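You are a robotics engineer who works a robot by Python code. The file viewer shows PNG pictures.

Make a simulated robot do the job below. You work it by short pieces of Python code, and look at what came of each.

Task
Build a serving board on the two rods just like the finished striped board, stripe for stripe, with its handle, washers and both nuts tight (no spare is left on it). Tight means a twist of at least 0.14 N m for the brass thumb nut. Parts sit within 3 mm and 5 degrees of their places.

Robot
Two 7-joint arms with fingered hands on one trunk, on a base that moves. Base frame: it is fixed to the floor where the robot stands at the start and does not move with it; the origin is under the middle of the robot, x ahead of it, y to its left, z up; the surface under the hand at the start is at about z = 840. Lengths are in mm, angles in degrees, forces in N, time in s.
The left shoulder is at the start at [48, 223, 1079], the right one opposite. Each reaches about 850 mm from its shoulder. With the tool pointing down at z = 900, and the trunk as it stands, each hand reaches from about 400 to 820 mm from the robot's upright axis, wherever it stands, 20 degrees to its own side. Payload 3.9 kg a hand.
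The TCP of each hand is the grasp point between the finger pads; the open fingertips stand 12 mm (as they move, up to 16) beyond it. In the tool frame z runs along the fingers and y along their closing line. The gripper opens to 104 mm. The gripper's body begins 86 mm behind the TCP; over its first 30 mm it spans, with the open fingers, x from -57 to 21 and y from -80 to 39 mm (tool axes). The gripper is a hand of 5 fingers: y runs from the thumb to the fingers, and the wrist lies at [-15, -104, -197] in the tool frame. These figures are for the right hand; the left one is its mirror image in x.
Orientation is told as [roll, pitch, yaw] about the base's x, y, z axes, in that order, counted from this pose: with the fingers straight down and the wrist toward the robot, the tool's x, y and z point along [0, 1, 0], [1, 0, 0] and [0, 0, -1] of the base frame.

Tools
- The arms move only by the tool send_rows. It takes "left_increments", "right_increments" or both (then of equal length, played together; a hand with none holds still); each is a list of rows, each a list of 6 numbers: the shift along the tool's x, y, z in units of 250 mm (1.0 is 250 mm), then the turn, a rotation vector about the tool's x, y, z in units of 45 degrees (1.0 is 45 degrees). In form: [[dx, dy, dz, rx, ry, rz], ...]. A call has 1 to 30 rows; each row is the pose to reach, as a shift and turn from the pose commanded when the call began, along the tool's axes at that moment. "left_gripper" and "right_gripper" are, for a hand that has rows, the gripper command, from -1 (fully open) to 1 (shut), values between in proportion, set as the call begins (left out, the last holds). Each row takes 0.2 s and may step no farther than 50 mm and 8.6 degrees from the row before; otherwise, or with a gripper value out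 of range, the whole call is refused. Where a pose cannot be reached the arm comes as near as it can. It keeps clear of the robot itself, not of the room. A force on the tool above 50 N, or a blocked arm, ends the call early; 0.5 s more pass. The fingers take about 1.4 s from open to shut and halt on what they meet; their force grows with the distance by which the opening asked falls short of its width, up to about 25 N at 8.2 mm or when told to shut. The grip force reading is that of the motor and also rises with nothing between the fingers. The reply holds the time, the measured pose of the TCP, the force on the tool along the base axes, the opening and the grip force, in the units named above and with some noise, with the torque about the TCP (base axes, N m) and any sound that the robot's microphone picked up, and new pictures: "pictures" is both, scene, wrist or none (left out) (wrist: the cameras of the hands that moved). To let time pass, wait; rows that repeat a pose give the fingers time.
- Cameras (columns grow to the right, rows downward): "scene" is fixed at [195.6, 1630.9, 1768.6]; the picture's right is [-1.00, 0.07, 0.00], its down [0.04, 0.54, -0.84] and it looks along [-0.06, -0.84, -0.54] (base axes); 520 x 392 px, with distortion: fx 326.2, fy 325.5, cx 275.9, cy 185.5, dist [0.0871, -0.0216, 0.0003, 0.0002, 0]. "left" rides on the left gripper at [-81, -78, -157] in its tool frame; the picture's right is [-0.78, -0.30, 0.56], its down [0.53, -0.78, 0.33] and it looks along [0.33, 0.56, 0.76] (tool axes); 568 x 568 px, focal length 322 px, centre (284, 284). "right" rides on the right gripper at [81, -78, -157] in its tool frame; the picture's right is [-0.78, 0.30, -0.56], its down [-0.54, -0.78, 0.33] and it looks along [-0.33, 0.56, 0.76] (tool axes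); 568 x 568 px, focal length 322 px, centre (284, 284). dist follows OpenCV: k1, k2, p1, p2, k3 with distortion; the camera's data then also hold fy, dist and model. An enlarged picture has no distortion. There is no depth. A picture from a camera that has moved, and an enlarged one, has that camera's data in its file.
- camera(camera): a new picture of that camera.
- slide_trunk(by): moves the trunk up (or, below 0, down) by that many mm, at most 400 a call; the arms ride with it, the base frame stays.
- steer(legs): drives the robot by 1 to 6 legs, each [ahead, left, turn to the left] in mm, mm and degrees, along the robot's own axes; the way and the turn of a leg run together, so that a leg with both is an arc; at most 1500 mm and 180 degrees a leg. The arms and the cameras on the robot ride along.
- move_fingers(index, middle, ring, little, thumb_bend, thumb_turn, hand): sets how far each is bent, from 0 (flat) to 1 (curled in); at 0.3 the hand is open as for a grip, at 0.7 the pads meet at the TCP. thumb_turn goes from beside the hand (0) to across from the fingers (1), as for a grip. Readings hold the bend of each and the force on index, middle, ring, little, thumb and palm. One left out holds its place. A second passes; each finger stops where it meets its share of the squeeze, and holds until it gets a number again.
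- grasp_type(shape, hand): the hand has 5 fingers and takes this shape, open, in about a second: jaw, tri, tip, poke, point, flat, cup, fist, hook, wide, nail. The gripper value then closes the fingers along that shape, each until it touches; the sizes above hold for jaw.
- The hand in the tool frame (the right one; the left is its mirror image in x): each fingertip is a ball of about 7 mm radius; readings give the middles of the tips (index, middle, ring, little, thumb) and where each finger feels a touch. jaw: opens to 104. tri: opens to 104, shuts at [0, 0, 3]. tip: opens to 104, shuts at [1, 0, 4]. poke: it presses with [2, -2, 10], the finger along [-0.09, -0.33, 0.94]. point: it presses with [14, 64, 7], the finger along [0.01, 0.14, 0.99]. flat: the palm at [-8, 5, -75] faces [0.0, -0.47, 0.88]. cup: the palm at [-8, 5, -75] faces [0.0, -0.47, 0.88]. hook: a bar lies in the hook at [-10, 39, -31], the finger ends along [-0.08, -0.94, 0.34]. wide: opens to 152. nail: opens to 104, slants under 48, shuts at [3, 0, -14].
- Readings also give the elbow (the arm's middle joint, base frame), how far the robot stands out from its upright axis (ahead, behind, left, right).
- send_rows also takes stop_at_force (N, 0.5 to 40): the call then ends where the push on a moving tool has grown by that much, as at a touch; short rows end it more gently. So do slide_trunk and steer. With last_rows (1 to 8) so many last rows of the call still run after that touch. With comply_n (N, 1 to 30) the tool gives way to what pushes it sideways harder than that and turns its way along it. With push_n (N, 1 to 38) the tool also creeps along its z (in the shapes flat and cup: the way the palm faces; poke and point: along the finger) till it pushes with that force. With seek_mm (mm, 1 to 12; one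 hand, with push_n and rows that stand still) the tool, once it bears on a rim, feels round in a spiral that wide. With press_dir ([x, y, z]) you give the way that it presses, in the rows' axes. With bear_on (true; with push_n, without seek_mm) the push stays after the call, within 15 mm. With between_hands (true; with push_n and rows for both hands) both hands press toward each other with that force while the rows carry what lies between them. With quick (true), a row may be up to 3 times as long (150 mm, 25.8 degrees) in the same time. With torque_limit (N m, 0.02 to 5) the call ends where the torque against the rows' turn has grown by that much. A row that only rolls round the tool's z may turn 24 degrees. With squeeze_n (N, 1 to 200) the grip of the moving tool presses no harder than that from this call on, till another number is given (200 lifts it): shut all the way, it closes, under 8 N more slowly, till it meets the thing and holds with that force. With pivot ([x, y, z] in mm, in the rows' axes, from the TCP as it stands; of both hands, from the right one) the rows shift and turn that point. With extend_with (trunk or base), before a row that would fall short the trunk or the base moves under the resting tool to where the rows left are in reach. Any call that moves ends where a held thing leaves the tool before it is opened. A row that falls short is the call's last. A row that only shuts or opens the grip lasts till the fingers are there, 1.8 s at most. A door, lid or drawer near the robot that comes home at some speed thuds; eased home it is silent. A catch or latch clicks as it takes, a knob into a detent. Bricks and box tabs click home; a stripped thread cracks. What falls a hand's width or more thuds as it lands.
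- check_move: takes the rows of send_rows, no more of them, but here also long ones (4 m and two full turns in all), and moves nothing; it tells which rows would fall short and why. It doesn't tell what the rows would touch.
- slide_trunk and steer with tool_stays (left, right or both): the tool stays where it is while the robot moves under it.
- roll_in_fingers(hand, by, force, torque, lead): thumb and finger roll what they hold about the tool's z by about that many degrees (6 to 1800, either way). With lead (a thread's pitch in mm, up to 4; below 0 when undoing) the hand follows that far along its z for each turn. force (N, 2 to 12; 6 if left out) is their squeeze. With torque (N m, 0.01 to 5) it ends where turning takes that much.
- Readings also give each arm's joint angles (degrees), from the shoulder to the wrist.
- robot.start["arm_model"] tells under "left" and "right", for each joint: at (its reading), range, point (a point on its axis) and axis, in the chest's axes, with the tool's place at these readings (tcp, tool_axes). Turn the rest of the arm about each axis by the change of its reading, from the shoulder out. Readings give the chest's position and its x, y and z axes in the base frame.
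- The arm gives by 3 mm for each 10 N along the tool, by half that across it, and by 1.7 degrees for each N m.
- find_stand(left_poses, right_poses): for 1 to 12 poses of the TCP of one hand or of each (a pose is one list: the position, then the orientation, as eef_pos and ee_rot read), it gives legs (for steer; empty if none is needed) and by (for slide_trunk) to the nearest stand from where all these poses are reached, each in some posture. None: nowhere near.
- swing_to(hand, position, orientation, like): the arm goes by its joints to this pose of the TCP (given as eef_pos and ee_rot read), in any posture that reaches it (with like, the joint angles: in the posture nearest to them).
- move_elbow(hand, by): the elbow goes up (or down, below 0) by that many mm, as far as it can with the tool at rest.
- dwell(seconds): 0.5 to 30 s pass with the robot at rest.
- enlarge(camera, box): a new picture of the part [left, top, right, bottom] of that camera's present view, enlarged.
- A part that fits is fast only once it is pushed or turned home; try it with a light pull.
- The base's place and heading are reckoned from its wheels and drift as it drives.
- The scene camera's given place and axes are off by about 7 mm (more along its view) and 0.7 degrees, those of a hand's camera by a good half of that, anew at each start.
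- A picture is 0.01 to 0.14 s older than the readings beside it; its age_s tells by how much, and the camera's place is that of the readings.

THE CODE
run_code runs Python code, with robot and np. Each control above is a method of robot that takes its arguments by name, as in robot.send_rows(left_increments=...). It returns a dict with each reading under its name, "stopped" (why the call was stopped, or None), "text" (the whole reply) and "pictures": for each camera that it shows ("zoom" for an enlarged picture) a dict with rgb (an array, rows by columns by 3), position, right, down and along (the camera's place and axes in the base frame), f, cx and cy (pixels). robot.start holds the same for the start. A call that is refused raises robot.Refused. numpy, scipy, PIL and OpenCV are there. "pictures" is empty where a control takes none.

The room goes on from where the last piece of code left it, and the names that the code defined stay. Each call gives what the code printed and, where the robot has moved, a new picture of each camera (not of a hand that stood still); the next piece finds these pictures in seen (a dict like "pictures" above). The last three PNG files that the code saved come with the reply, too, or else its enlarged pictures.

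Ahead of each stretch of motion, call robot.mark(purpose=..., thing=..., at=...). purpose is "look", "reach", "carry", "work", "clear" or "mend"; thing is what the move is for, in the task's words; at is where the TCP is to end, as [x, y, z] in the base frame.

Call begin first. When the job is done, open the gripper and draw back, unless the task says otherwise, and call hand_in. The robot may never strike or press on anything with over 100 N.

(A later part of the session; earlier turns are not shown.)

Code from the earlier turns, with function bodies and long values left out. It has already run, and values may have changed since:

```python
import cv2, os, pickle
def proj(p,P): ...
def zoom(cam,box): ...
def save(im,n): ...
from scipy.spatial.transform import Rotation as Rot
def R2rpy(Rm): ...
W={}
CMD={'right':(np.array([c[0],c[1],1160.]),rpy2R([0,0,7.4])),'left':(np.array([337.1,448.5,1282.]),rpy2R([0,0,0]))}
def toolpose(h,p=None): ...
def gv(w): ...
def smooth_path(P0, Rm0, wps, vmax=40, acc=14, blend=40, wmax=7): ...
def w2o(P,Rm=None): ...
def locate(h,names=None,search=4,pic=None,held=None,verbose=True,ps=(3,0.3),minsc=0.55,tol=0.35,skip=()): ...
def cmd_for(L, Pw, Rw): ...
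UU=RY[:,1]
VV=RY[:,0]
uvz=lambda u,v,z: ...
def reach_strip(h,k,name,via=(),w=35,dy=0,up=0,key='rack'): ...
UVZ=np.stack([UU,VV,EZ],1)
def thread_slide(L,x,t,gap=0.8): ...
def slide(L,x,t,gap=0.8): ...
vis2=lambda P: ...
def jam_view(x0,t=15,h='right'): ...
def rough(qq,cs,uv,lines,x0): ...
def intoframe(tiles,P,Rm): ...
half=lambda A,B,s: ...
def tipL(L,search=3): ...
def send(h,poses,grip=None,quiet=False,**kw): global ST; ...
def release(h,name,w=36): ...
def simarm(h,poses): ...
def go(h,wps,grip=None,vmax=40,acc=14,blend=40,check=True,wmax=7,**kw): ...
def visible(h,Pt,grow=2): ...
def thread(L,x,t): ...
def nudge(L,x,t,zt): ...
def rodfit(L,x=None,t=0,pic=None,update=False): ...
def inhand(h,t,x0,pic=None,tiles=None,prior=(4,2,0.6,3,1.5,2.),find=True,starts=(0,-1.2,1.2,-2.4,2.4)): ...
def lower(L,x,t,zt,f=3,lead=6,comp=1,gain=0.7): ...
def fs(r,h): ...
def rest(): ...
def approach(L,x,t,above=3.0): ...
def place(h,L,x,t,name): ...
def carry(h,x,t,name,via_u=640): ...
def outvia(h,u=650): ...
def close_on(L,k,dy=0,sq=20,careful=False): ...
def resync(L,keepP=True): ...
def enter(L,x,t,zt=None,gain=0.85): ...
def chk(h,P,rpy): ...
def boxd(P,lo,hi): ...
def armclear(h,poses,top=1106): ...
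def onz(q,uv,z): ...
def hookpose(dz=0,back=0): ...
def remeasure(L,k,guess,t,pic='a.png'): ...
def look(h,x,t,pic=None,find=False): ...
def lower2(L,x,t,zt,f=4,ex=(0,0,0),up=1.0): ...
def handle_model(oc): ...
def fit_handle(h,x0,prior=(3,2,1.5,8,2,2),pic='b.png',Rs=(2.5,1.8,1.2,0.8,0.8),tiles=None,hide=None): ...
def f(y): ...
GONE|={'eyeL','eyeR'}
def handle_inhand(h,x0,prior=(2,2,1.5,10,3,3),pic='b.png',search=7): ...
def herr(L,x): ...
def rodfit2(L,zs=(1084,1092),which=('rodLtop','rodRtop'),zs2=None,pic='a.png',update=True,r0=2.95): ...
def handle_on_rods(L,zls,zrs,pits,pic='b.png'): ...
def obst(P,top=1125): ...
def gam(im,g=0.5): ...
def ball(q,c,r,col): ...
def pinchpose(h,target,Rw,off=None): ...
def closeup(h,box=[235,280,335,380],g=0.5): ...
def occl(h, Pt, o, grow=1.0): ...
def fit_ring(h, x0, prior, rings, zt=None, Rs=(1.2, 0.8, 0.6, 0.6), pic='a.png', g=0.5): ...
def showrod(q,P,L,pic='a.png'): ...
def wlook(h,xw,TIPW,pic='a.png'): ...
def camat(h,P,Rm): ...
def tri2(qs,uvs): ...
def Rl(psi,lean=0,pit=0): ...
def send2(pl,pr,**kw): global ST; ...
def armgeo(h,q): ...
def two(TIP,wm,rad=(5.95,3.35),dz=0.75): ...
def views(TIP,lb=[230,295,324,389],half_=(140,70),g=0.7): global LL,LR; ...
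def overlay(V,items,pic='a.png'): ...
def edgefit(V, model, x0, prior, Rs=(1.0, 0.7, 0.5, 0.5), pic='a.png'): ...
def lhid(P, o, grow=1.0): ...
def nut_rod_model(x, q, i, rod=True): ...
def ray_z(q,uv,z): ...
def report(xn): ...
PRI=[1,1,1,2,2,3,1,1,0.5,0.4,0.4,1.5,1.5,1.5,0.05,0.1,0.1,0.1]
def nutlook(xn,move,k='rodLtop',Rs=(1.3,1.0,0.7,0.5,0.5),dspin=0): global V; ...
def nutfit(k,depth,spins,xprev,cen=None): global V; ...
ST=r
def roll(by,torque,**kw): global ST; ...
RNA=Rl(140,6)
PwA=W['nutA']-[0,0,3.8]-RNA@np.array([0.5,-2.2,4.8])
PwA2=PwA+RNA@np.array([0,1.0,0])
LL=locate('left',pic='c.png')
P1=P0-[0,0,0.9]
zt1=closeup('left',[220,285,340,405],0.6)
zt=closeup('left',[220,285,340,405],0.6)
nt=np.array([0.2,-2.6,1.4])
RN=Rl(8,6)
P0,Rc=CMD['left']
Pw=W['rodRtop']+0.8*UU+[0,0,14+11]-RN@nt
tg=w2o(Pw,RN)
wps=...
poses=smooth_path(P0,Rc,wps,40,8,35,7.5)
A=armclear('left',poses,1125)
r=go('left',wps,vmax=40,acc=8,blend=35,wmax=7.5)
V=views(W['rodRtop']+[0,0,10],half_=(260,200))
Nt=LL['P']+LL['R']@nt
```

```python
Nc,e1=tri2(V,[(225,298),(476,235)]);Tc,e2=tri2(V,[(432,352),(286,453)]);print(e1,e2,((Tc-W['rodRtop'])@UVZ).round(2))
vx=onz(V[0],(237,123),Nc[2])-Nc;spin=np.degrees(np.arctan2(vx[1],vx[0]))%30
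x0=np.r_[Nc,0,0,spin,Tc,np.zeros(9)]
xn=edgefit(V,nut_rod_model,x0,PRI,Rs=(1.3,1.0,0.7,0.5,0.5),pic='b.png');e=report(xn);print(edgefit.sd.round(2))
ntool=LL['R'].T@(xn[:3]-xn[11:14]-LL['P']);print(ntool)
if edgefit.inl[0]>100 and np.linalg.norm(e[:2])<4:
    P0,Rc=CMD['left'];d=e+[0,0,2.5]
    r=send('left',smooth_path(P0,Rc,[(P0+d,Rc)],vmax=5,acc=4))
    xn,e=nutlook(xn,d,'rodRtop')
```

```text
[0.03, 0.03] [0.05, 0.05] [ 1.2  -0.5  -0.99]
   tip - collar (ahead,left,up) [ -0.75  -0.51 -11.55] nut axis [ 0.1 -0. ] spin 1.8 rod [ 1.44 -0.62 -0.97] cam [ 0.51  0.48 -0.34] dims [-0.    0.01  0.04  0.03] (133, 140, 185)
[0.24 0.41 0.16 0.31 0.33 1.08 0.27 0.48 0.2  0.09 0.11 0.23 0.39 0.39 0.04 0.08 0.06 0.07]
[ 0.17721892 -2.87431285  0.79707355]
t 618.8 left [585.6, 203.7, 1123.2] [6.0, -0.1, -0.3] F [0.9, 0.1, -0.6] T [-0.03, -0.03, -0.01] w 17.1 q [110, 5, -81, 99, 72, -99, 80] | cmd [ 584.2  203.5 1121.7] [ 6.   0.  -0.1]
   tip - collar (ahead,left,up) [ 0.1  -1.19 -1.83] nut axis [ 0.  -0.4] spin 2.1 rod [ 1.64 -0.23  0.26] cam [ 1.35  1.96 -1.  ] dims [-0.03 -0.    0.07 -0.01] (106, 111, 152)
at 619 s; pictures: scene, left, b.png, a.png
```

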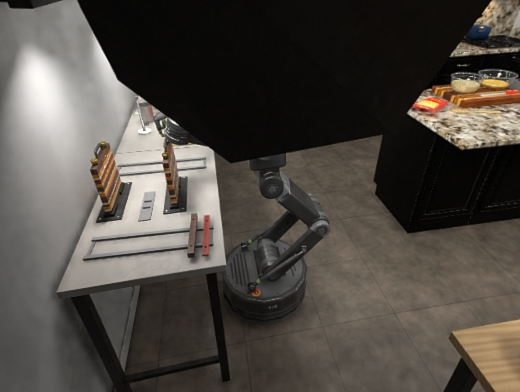

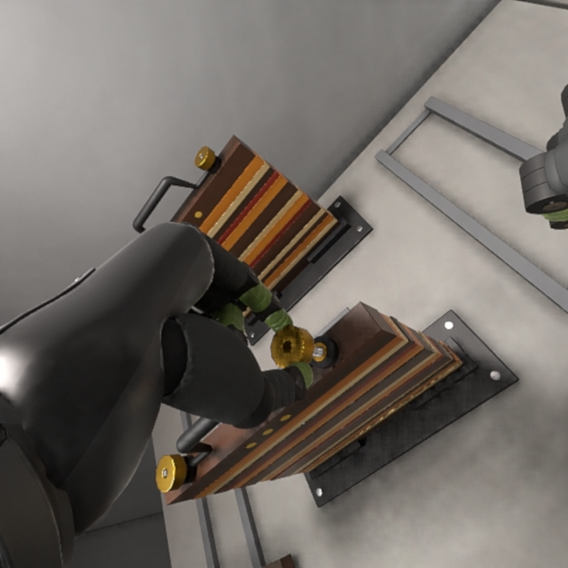

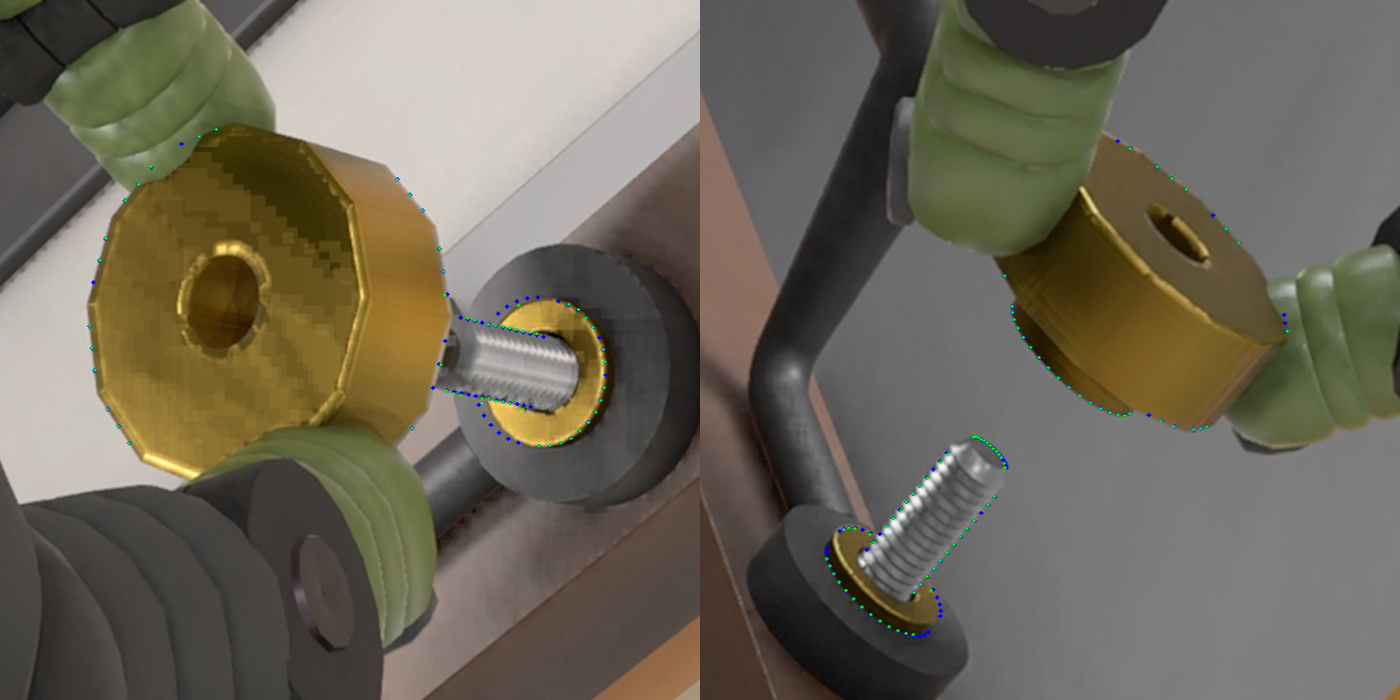

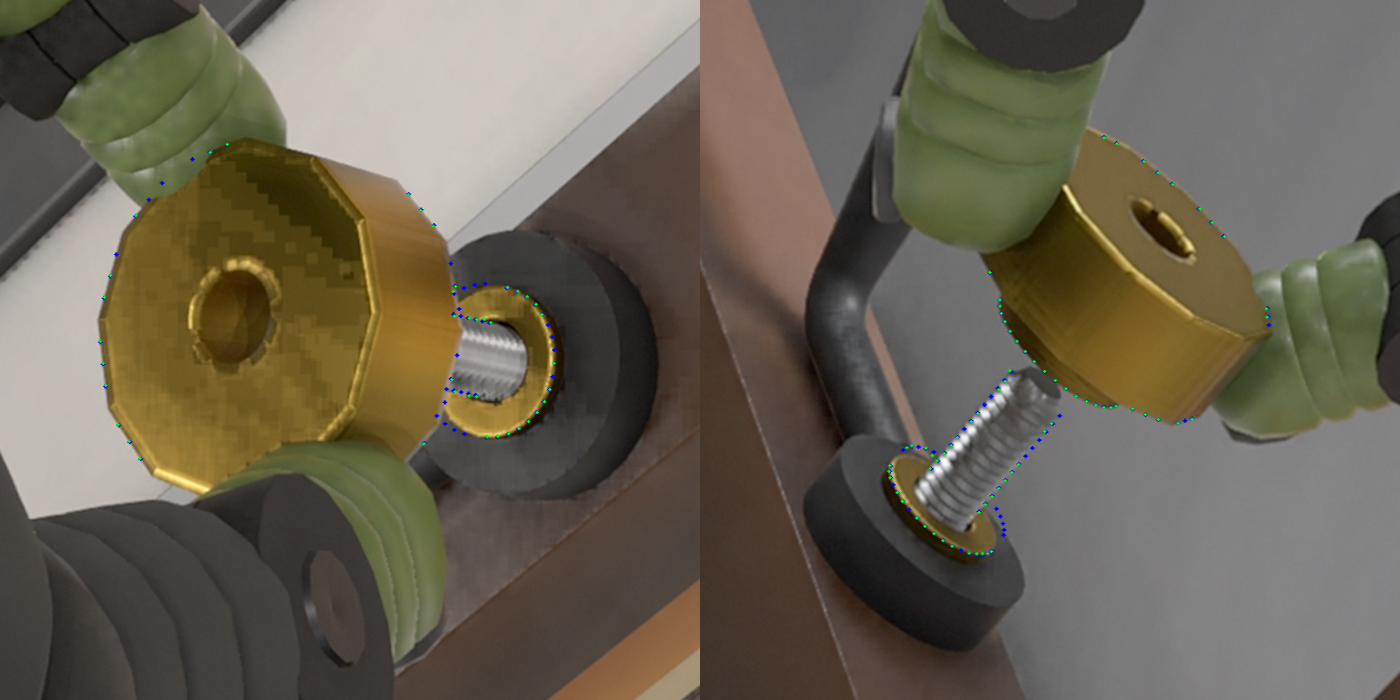

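```python
x0=xn.copy();x0[8]-=1.25;x0[6:8]+=(-0.2*UU-0.4*VV)[:2];x0[11:14]=[0.6,0.8,-0.5]
xn=edgefit(V,nut_rod_model,x0,PRI,Rs=(0.6,0.5,0.5));e=report(xn)
```

```text
tip - collar (ahead,left,up) [ 0.14 -1.12 -3.25] nut axis [ 0.1 -0.1] spin 2.1 rod [ 1.47 -0.47 -1.03] cam [0.37 0.76 0.37] dims [-0.02  0.01  0.08  0.  ] (108, 114, 162)
at 619 s; pictures: a.png
```

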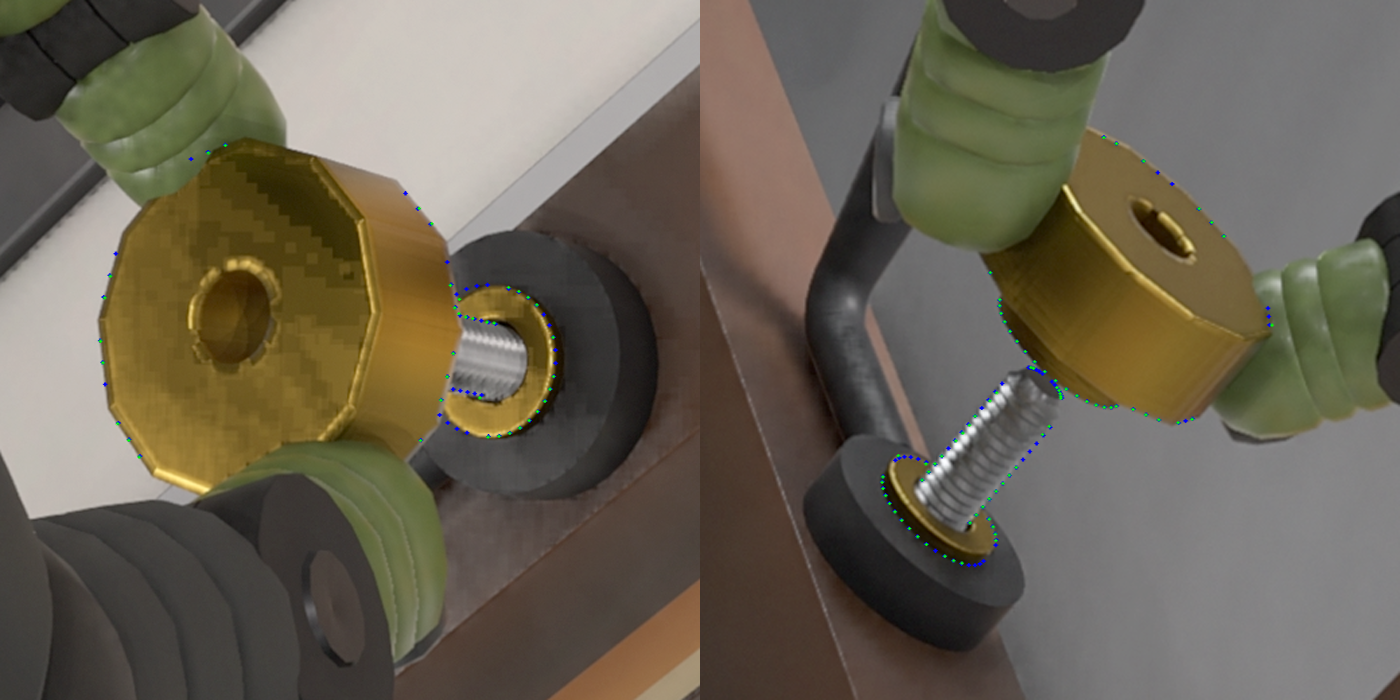

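```python
P0,Rc=CMD['left'];d=np.r_[e[:2],0]
r=send('left',[(P0+d-[0,0,z_],Rc) for z_ in (1,2.4,4,6,9,11.5,13.3,15,16.5)],stop_at_force=2.0);print(r['left_finger forces'],r['left_fingertips'])
dep=(P0-CMD['left'][0])[2]+e[2];print(dep)
xn,e=nutfit('rodRtop',(dep-2,dep-1,dep),(2,),xn);print('gap to washer',15.3-e[2])
```

```text
t 621.1 left [584.4, 202.8, 1110.7] [6.0, -0.1, -0.3] F [-0.5, -0.3, 0.2] T [0.0, -0.01, 0.0] w 17.0 q [109, 5, -82, 100, 70, -98, 81] | cmd [ 584.4  202.4 1111.4] [ 6.   0.  -0.1]
   STOP stopped in row 9 (left hand): the force on the tool changed by as much as was asked; the commanded pose now li
[8.0, 0.0, 0.0, 0.0, 8.6, 0.0] [[-0.4, 15.3, 3.7], [8.2, -1.8, -58.0], [25.0, -4.8, -65.4], [37.8, -4.5, -71.6], [0.5, -17.6, 3.3]]
7.110394611148877
   tip - collar (ahead,left,up) [-0.27  0.91  8.6 ] nut axis [-0.6  2.5] spin 3.7 rod [ 1.5  -1.06 -0.59] cam [0.47 0.75 0.17] dims [-0.01  0.03 -0.   -0.03] (51, 59, 105)
gap to washer 6.695178998007851
at 621 s; pictures: scene, left, a.png
```

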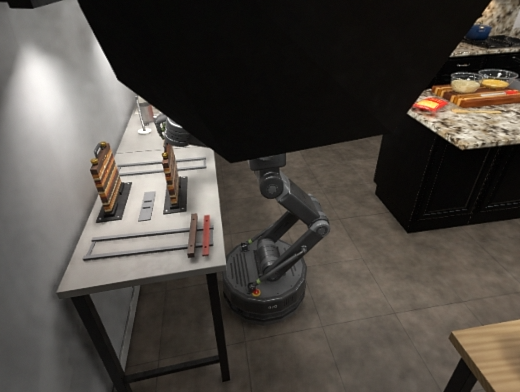

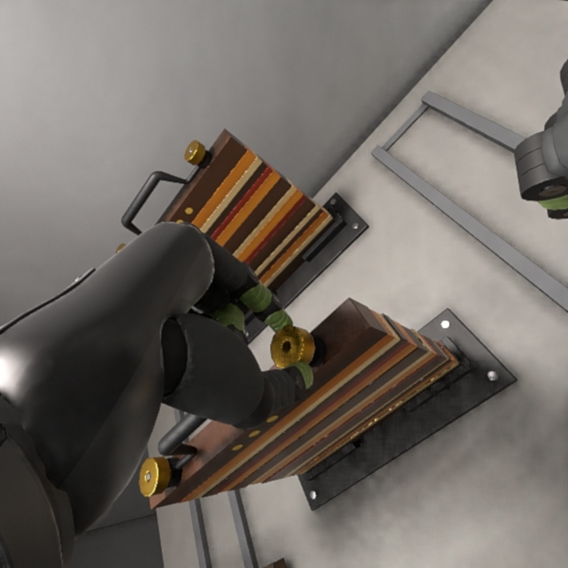

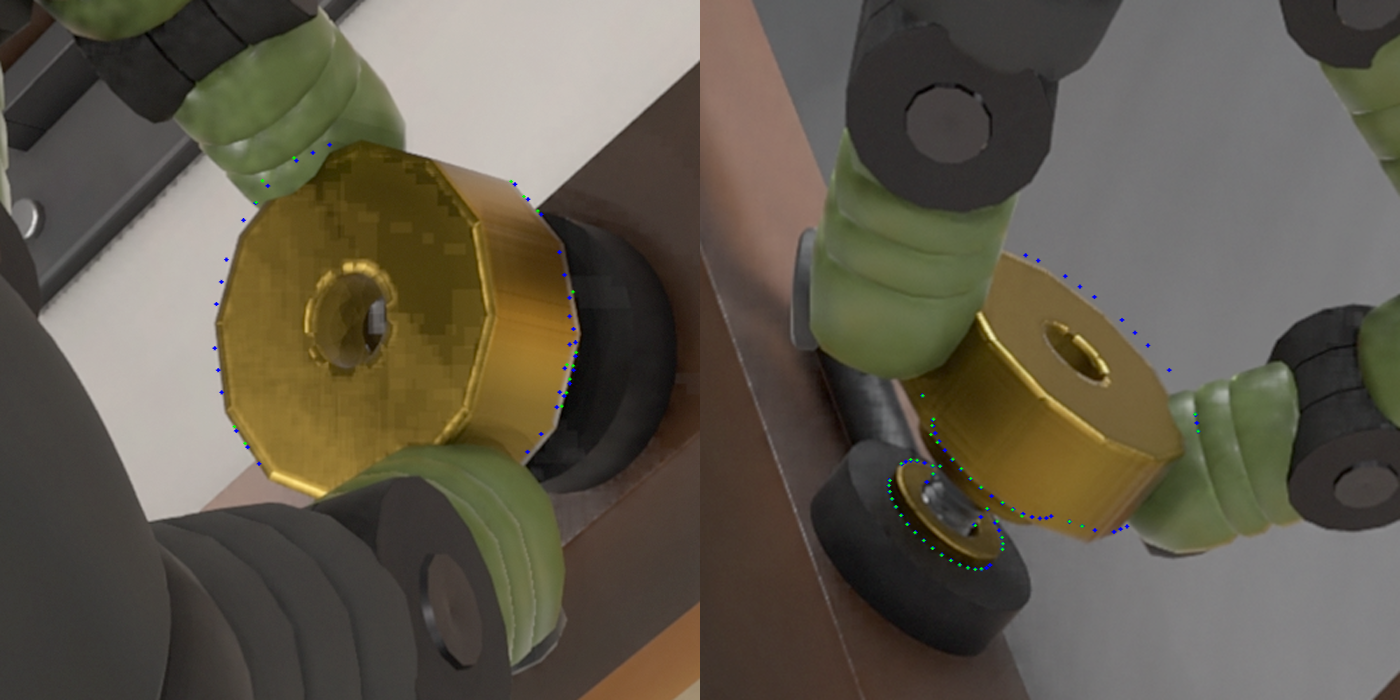

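```python
xn,e=nutfit('rodRtop',(9.5,10.2),(2,),xn);print('gap to washer',15.3-e[2])
P0,Rc=CMD['left'];robot.mark(purpose='work',thing='brass thumb nut',at=(P0-[0,0,6]).round(1).tolist())
piv=np.array([0.3,-2.4,4.8]);Rn=Rc@Rot.from_euler('y',-6,degrees=True).as_matrix();Pn=P0+Rc@piv-Rn@piv-[0,0,0.8]
r=send('left',[(P0,Rc),((P0+Pn)/2,half(Rc,Rn,0.5)),(Pn,Rn)],grip=gv(32))
V=views(W['rodRtop']+[0,0,2],half_=(260,200));overlay(V,[],'b.png');save(gam(zoom('right',[200,80,360,240])['rgb'],0.7),'c.png')
Nc,e1=tri2(V,[proj(V[0],xn[:3]-xn[11:14]),proj(V[1],xn[:3])]);print('nut top in tool',(LL['R'].T@(Nc-LL['P'])).round(2))
```

```text
tip - collar (ahead,left,up) [ 0.55  1.11 10.67] nut axis [0.  0.4] spin 2.6 rod [ 2.14  0.03 -0.03] cam [ 0.85  1.43 -1.08] dims [-0.02 -0.05  0.03 -0.01] (71, 72, 87)
gap to washer 4.631186747978791
t 623.4 left [585.4, 202.7, 1108.7] [0.1, -0.2, -0.3] F [0.0, 0.6, -0.4] T [-0.01, 0.02, 0.0] w 35.5 q [107, 8, -80, 102, 69, -95, 84] | cmd [ 584.4  202.9 1110.6] [-0.   0.  -0.1]
nut top in tool [-0.74 -3.49 -0.51]
at 623 s; pictures: scene, left, a.png, b.png, c.png
```

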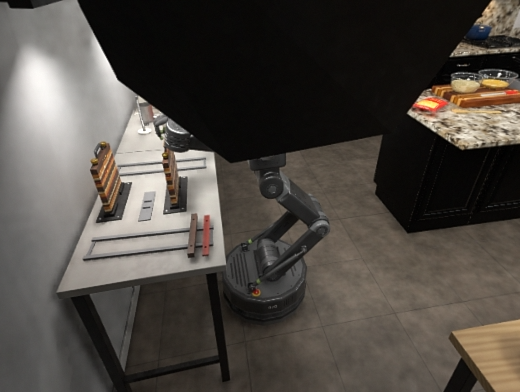

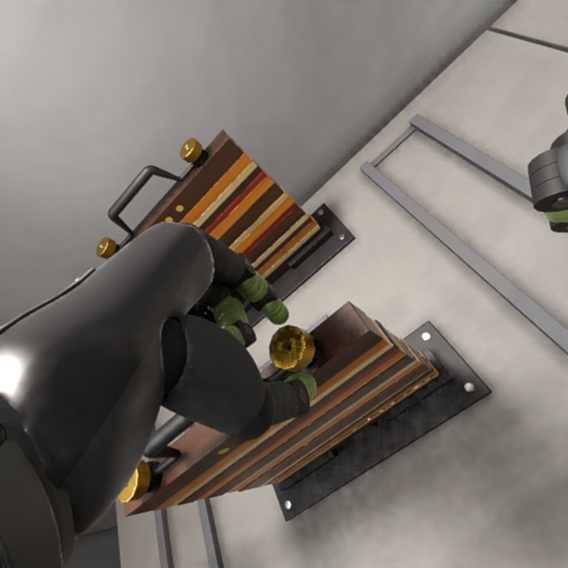

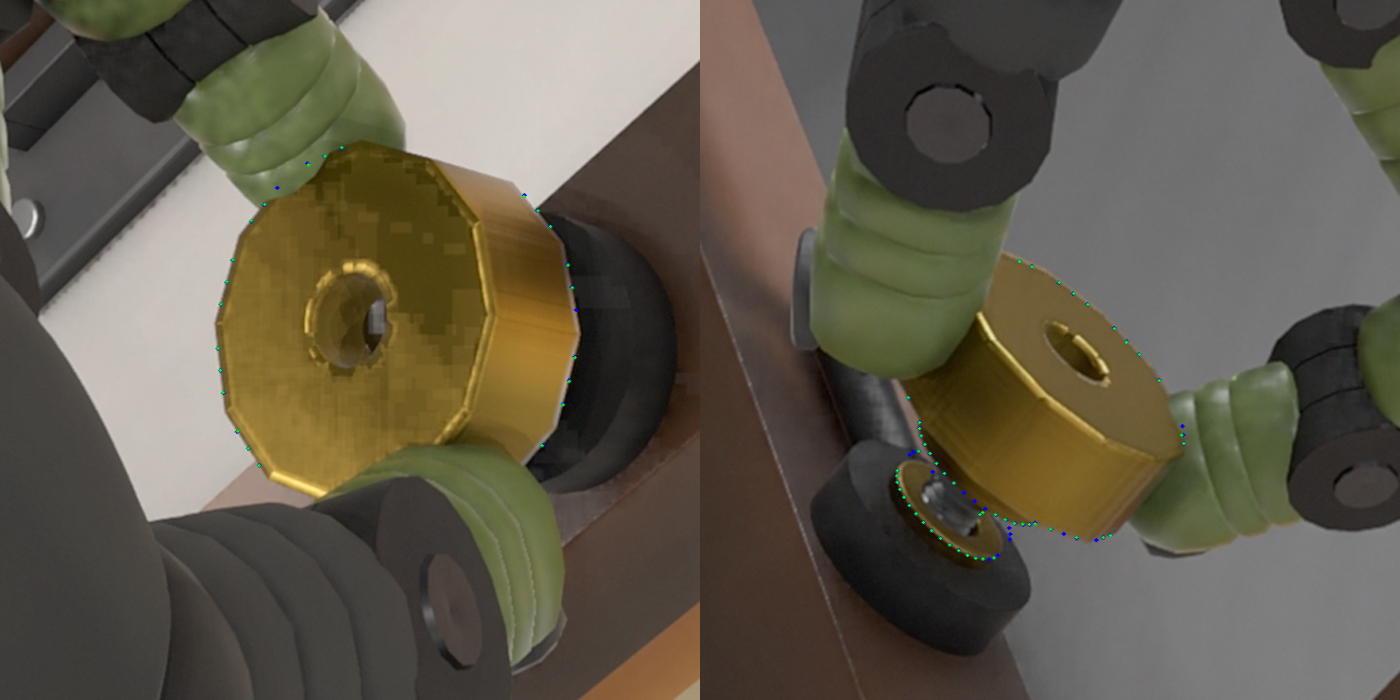

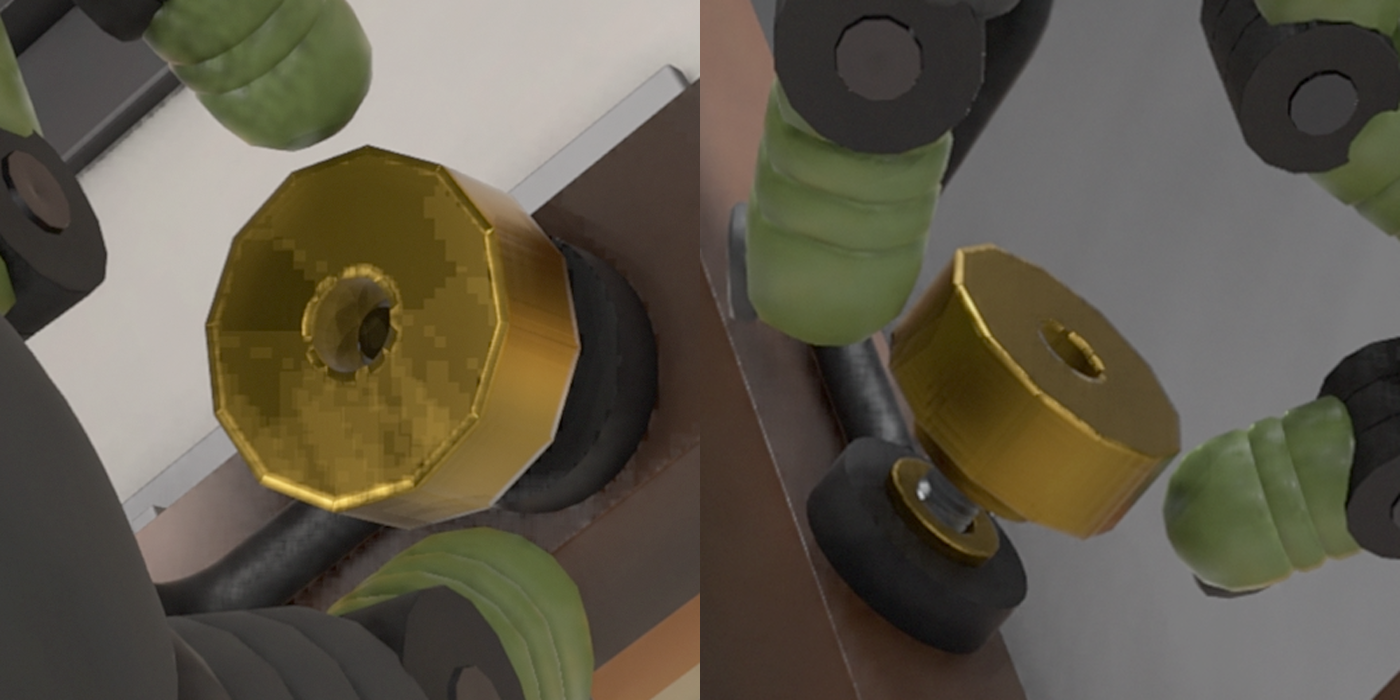

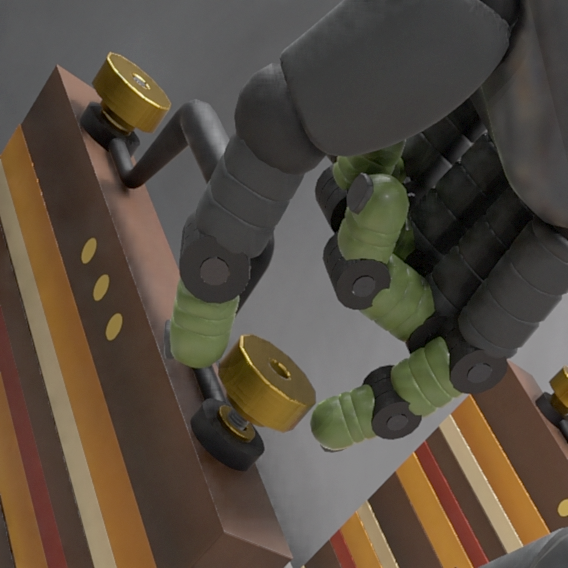

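```python
import inspect
V=views(W['rodRtop']+[0,0,0],half_=(260,200))
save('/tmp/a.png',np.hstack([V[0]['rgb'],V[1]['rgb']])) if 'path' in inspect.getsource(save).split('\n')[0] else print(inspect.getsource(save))
```

```text
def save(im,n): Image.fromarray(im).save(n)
at 623 s; pictures: 2767_zoom.png, 2768_zoom.png, 2769_zoom.png
```

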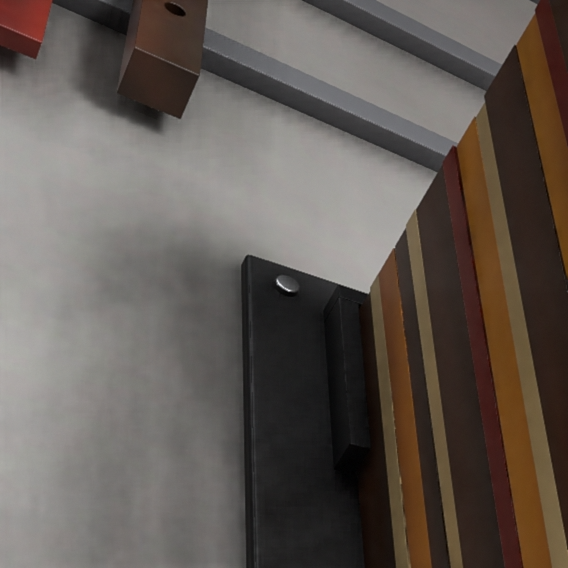

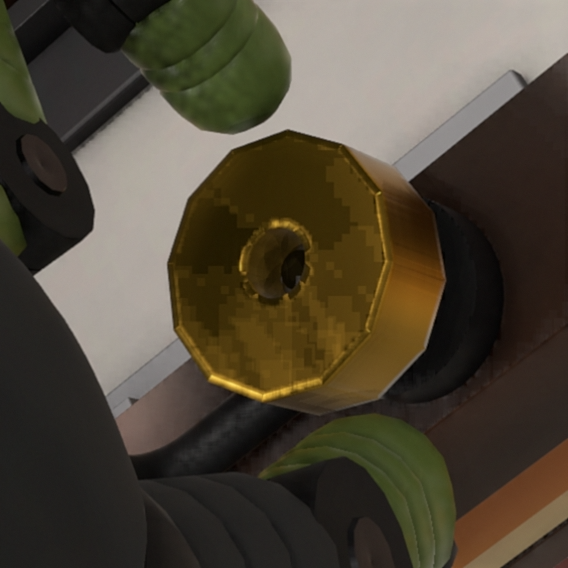

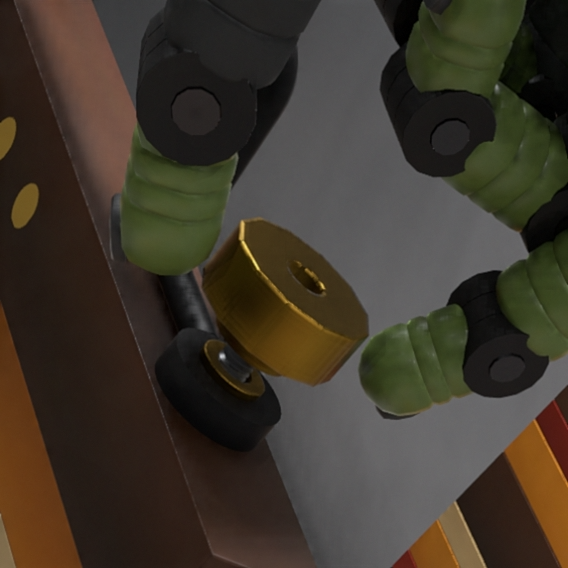

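```python
robot.mark(purpose='work',thing='brass thumb nut on the right rod',at=[585.4,202.7,1103.5])
def roll2(by,torque,lead=1.25,**kw):
    global ST
    r=robot.roll_in_fingers(hand='left',by=by,lead=lead,torque=torque,**kw);ST=r
    print('\n'.join(l for l in r['text'].split('\n') if not l.startswith(('right','trunk','robot x','stands','chest','left_shape','left_bend','left_elbow'))));return r
r=roll2(1000,0.19)
V=views(W['rodRtop']+[0,0,0],half_=(260,200))
save(np.hstack([V[0]['rgb'],V[1]['rgb']]),'a.png')
```

```text
time: 681.1
left_eef_pos: [584.7, 201.8, 1104.5]
left_ee_rot: [-0.2, -0.1, -0.2]
left_wrist_force: [0.3, 0.5, 0.3]
left_mean force: [-0.02, 0.12, 0.12]
left_torque: [-0.01, -0.01, 0.0]
left_gripper_width: 28.2
left_gripper_force: 0.0
left_finger forces: [0.0, 0.0, 0.0, 0.1, 0.1, 0.0]
left_fingertips: [[-0.7, 20.0, 4.7], [8.4, -3.3, -49.0], [24.4, -5.7, -57.0], [35.8, -8.2, -63.2], [0.0, -23.9, 2.3]]
left_joint angles: [106.3, 8.7, -80.6, 102.9, 69.0, -94.9, 84.1]
stops so far: 3, the hardest at 59 N
fingers rolled: 1000.0
strokes: 28
at 681 s; pictures: scene, left, a.png
```

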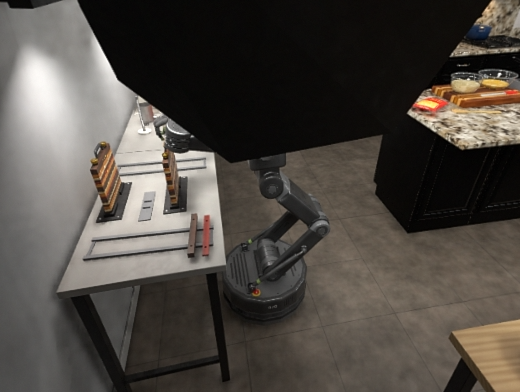

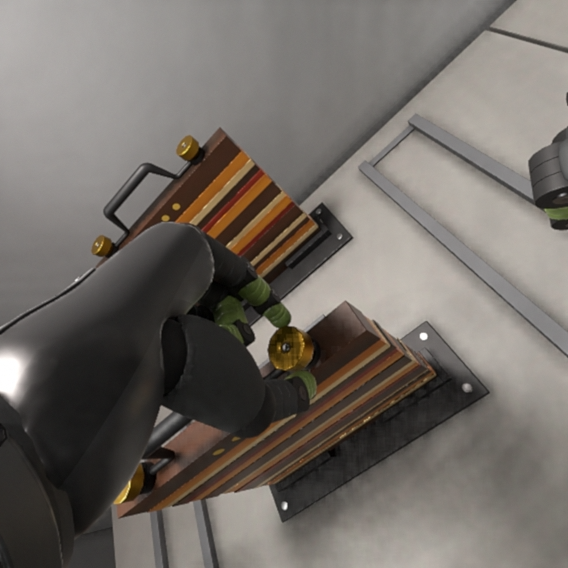

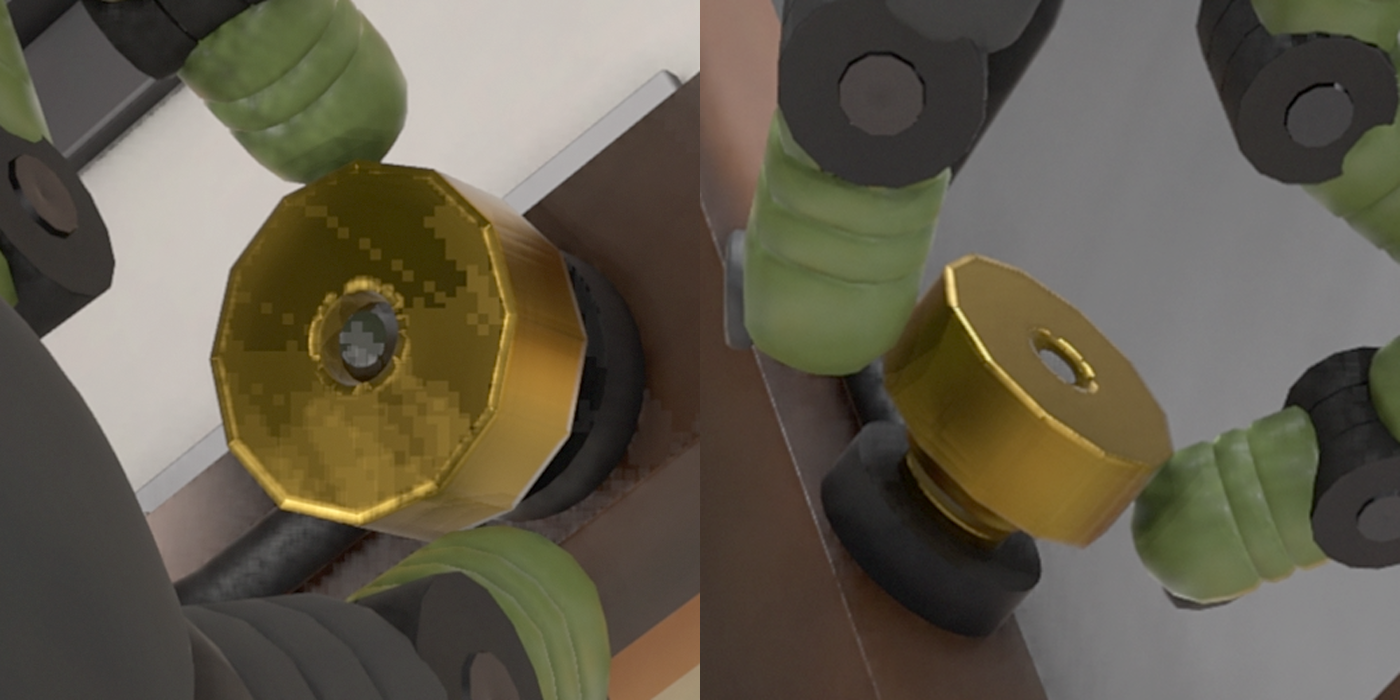

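```python
r=roll2(1000,0.19)
V=views(W['rodRtop']+[0,0,0],half_=(260,200))
save(np.hstack([V[0]['rgb'],V[1]['rgb']]),'a.png')
```

```text
time: 728.3
left_eef_pos: [574.8, 181.9, 1094.4]
left_ee_rot: [0.3, 0.2, -169.8]
left_wrist_force: [0.4, -2.7, 3.0]
left_mean force: [-0.26, -1.66, 2.12]
left_torque: [0.0, -0.03, -0.09]
left_gripper_width: 30.5
left_gripper_force: 0.0
left_finger forces: [0.1, 0.0, 0.1, 0.0, 4.4, 0.0]
left_fingertips: [[0.1, 23.8, 3.8], [7.9, -4.5, -47.2], [24.2, -8.3, -56.1], [36.4, -7.9, -62.5], [0.5, -25.1, 3.7]]
left_touch: [-, -, -, -, [-5.7, -28.7, 3.0]]
left_joint angles: [106.0, -13.3, -90.8, 40.5, 135.8, -115.3, -113.5]
stops so far: 3, the hardest at 59 N
fingers rolled: 545.0
strokes: 12
stopped: the twist at the wrist rose to the torque asked for
at 728 s; pictures: scene, left, a.png
```

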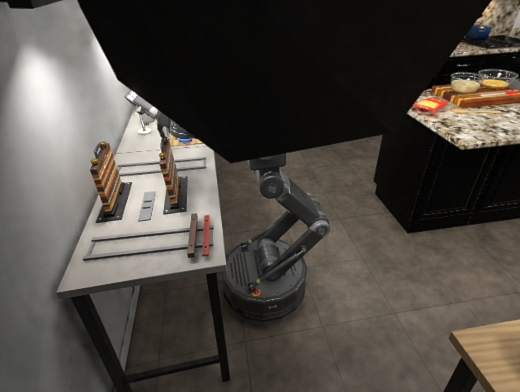

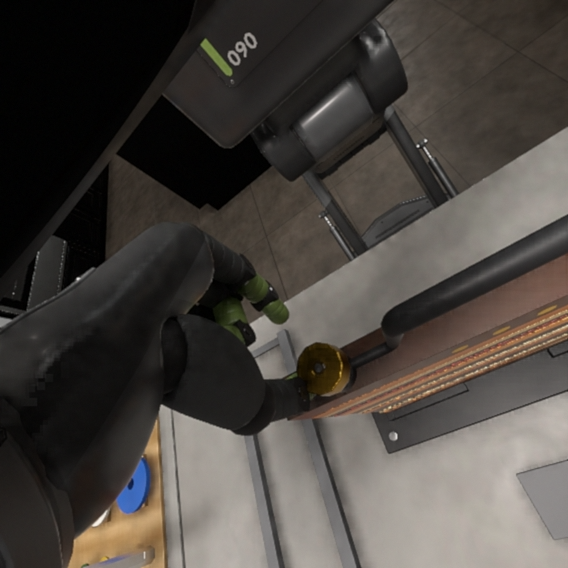

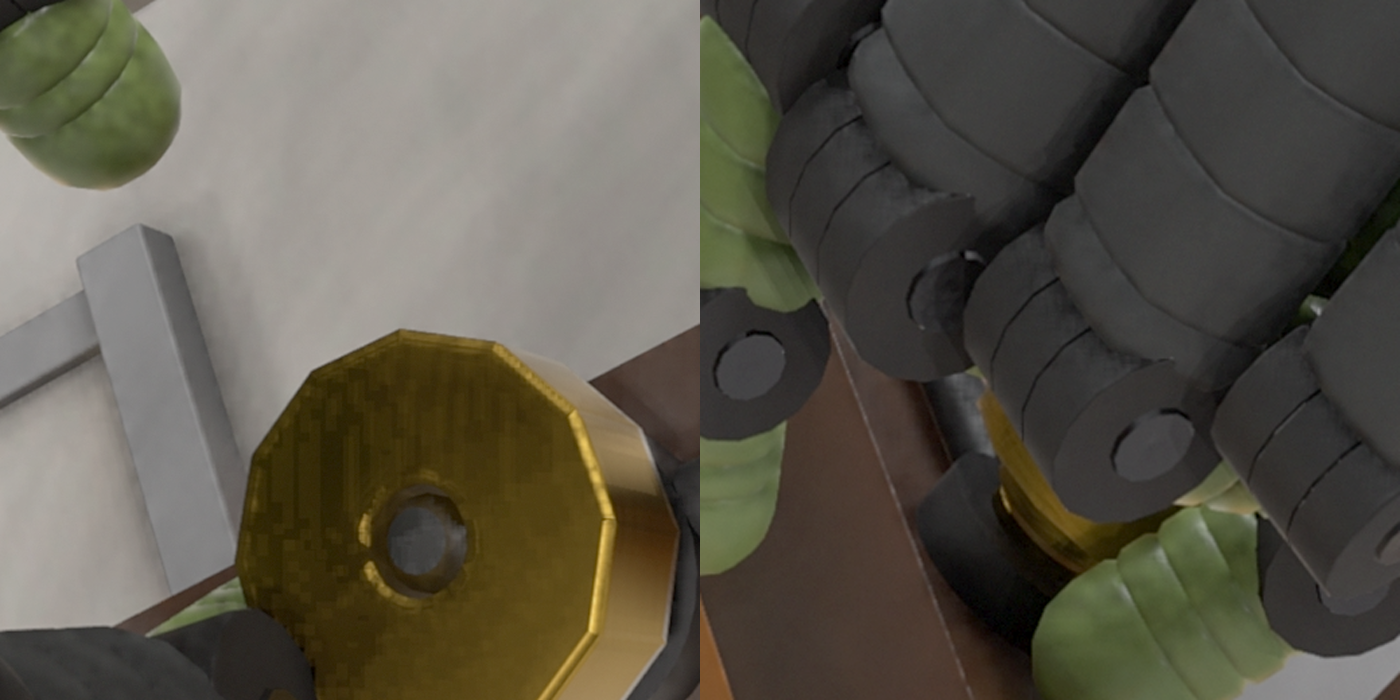

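```python
print(r['text'])
tp=toolpose('left');CMD['left']=((tp[0]+ST['left_eef_pos'])/2,tp[1]);print(tp[0],R2rpy(tp[1]))
pr=robot.camera(camera='right')['pictures']['right']
save(cv2.resize(gam(pr['rgb'],0.7),(1136,1136),interpolation=cv2.INTER_CUBIC),'r.png')
pl=robot.camera(camera='left')['pictures']['left']
save(cv2.resize(gam(pl['rgb'],0.7),(1136,1136),interpolation=cv2.INTER_CUBIC),'l.png')
z=robot.enlarge(camera='scene',box=[60,70,230,240])['pictures']['zoom']
save(gam(z['rgb'],0.7),'s.png')
am=robot.start['arm_model']['left'];print(am)
```

```text
time: 728.3
left_eef_pos: [574.8, 181.9, 1094.4]
left_ee_rot: [0.3, 0.2, -169.8]
left_wrist_force: [0.4, -2.7, 3.0]
left_mean force: [-0.26, -1.66, 2.12]
left_torque: [0.0, -0.03, -0.09]
left_gripper_width: 30.5
left_gripper_force: 0.0
left_shape: tip
left_bend: [0.57, 0.93, 0.95, 0.96, 0.59, 1.0]
left_finger forces: [0.1, 0.0, 0.1, 0.0, 4.4, 0.0]
left_fingertips: [[0.1, 23.8, 3.8], [7.9, -4.5, -47.2], [24.2, -8.3, -56.1], [36.4, -7.9, -62.5], [0.5, -25.1, 3.7]]
left_touch: [-, -, -, -, [-5.7, -28.7, 3.0]]
left_joint angles: [106.0, -13.3, -90.8, 40.5, 135.8, -115.3, -113.5]
left_elbow: [458.6, 398.4, 1254.3]
right_eef_pos: [559.0, 36.0, 1089.8]
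right_ee_rot: [-0.4, -20.1, 69.8]
right_wrist_force: [-0.3, -0.1, -0.6]
right_mean force: [0.1, -0.17, -0.03]
right_torque: [-0.03, 0.02, 0.01]
right_gripper_width: 21.8
right_gripper_force: 0.0
right_shape: nail
right_bend: [0.72, 0.93, 0.95, 0.96, 0.5, 1.0]
right_finger forces: [0.1, 0.0, 0.0, 0.0, 0.0, 0.0]
right_fingertips: [[2.2, 18.7, -13.9], [-9.3, -3.7, -47.1], [-25.3, -7.0, -56.5], [-37.2, -8.5, -62.0], [2.7, -19.2, -15.1]]
right_joint angles: [76.3, 86.3, -60.1, 122.5, 123.6, -51.2, -32.3]
right_elbow: [289.0, -311.5, 1176.4]
trunk travel left (down, up): [-291.0, 101.0]
robot x, y, heading: [153.6, 221.4, 8.4]
stands out: [578.0, 373.0, 285.0, 620.0]
chest position: [134.1, 215.8, 1175.7]
chest axes: [[0.9895, 0.1395, -0.0387], [-0.1395, 0.9902, 0.003], [0.0388, 0.0024, 0.9992]]
stops so far: 3, the hardest at 59 N
fingers rolled: 545.0
strokes: 12
stopped: the twist at the wrist rose to the torque asked for
[ 573.55880621  182.83926648 1095.25539384] [   0.33317249    0.23384725 -169.80811073]
{'at': [39.53, 113.04, 9.61, 102.65, 113.21, -88.82, 15.45], 'range': [[-66.0, 170.0], [-23.0, 147.0], [-147.0, 147.0], [2.0, 144.0], [-164.0, 164.0], [-115.0, 115.0], [-172.0, 172.0]], 'point': [[39.5, 151.3, 0.9], [39.4, 220.8, 1.0], [14.9, 311.1, 30.9], [-29.1, 520.7, 115.5], [36.8, 512.5, 188.7], [180.9, 457.8, 324.7], [219.6, 457.9, 285.5]], 'axis': [[0.0003, -1.0, -0.0021], [0.771, -0.0011, 0.6368], [0.2495, -0.9195, -0.3037], [0.7063, 0.3874, -0.5925], [-0.701, 0.2664, -0.6615], [-0.1879, -0.9638, -0.189], [-0.7023, -0.0027, 0.7119]], 'slides': [False, False, False, False, False, False, False], 'tcp': [310.6, 443.4, 143.0], 'tool_axes': [[-0.0018, 1.0, 0.0021], [0.9912, 0.0015, 0.1324], [0.1324, 0.0023, -0.9912]]}
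at 728 s; pictures: r.png, l.png, s.png
```

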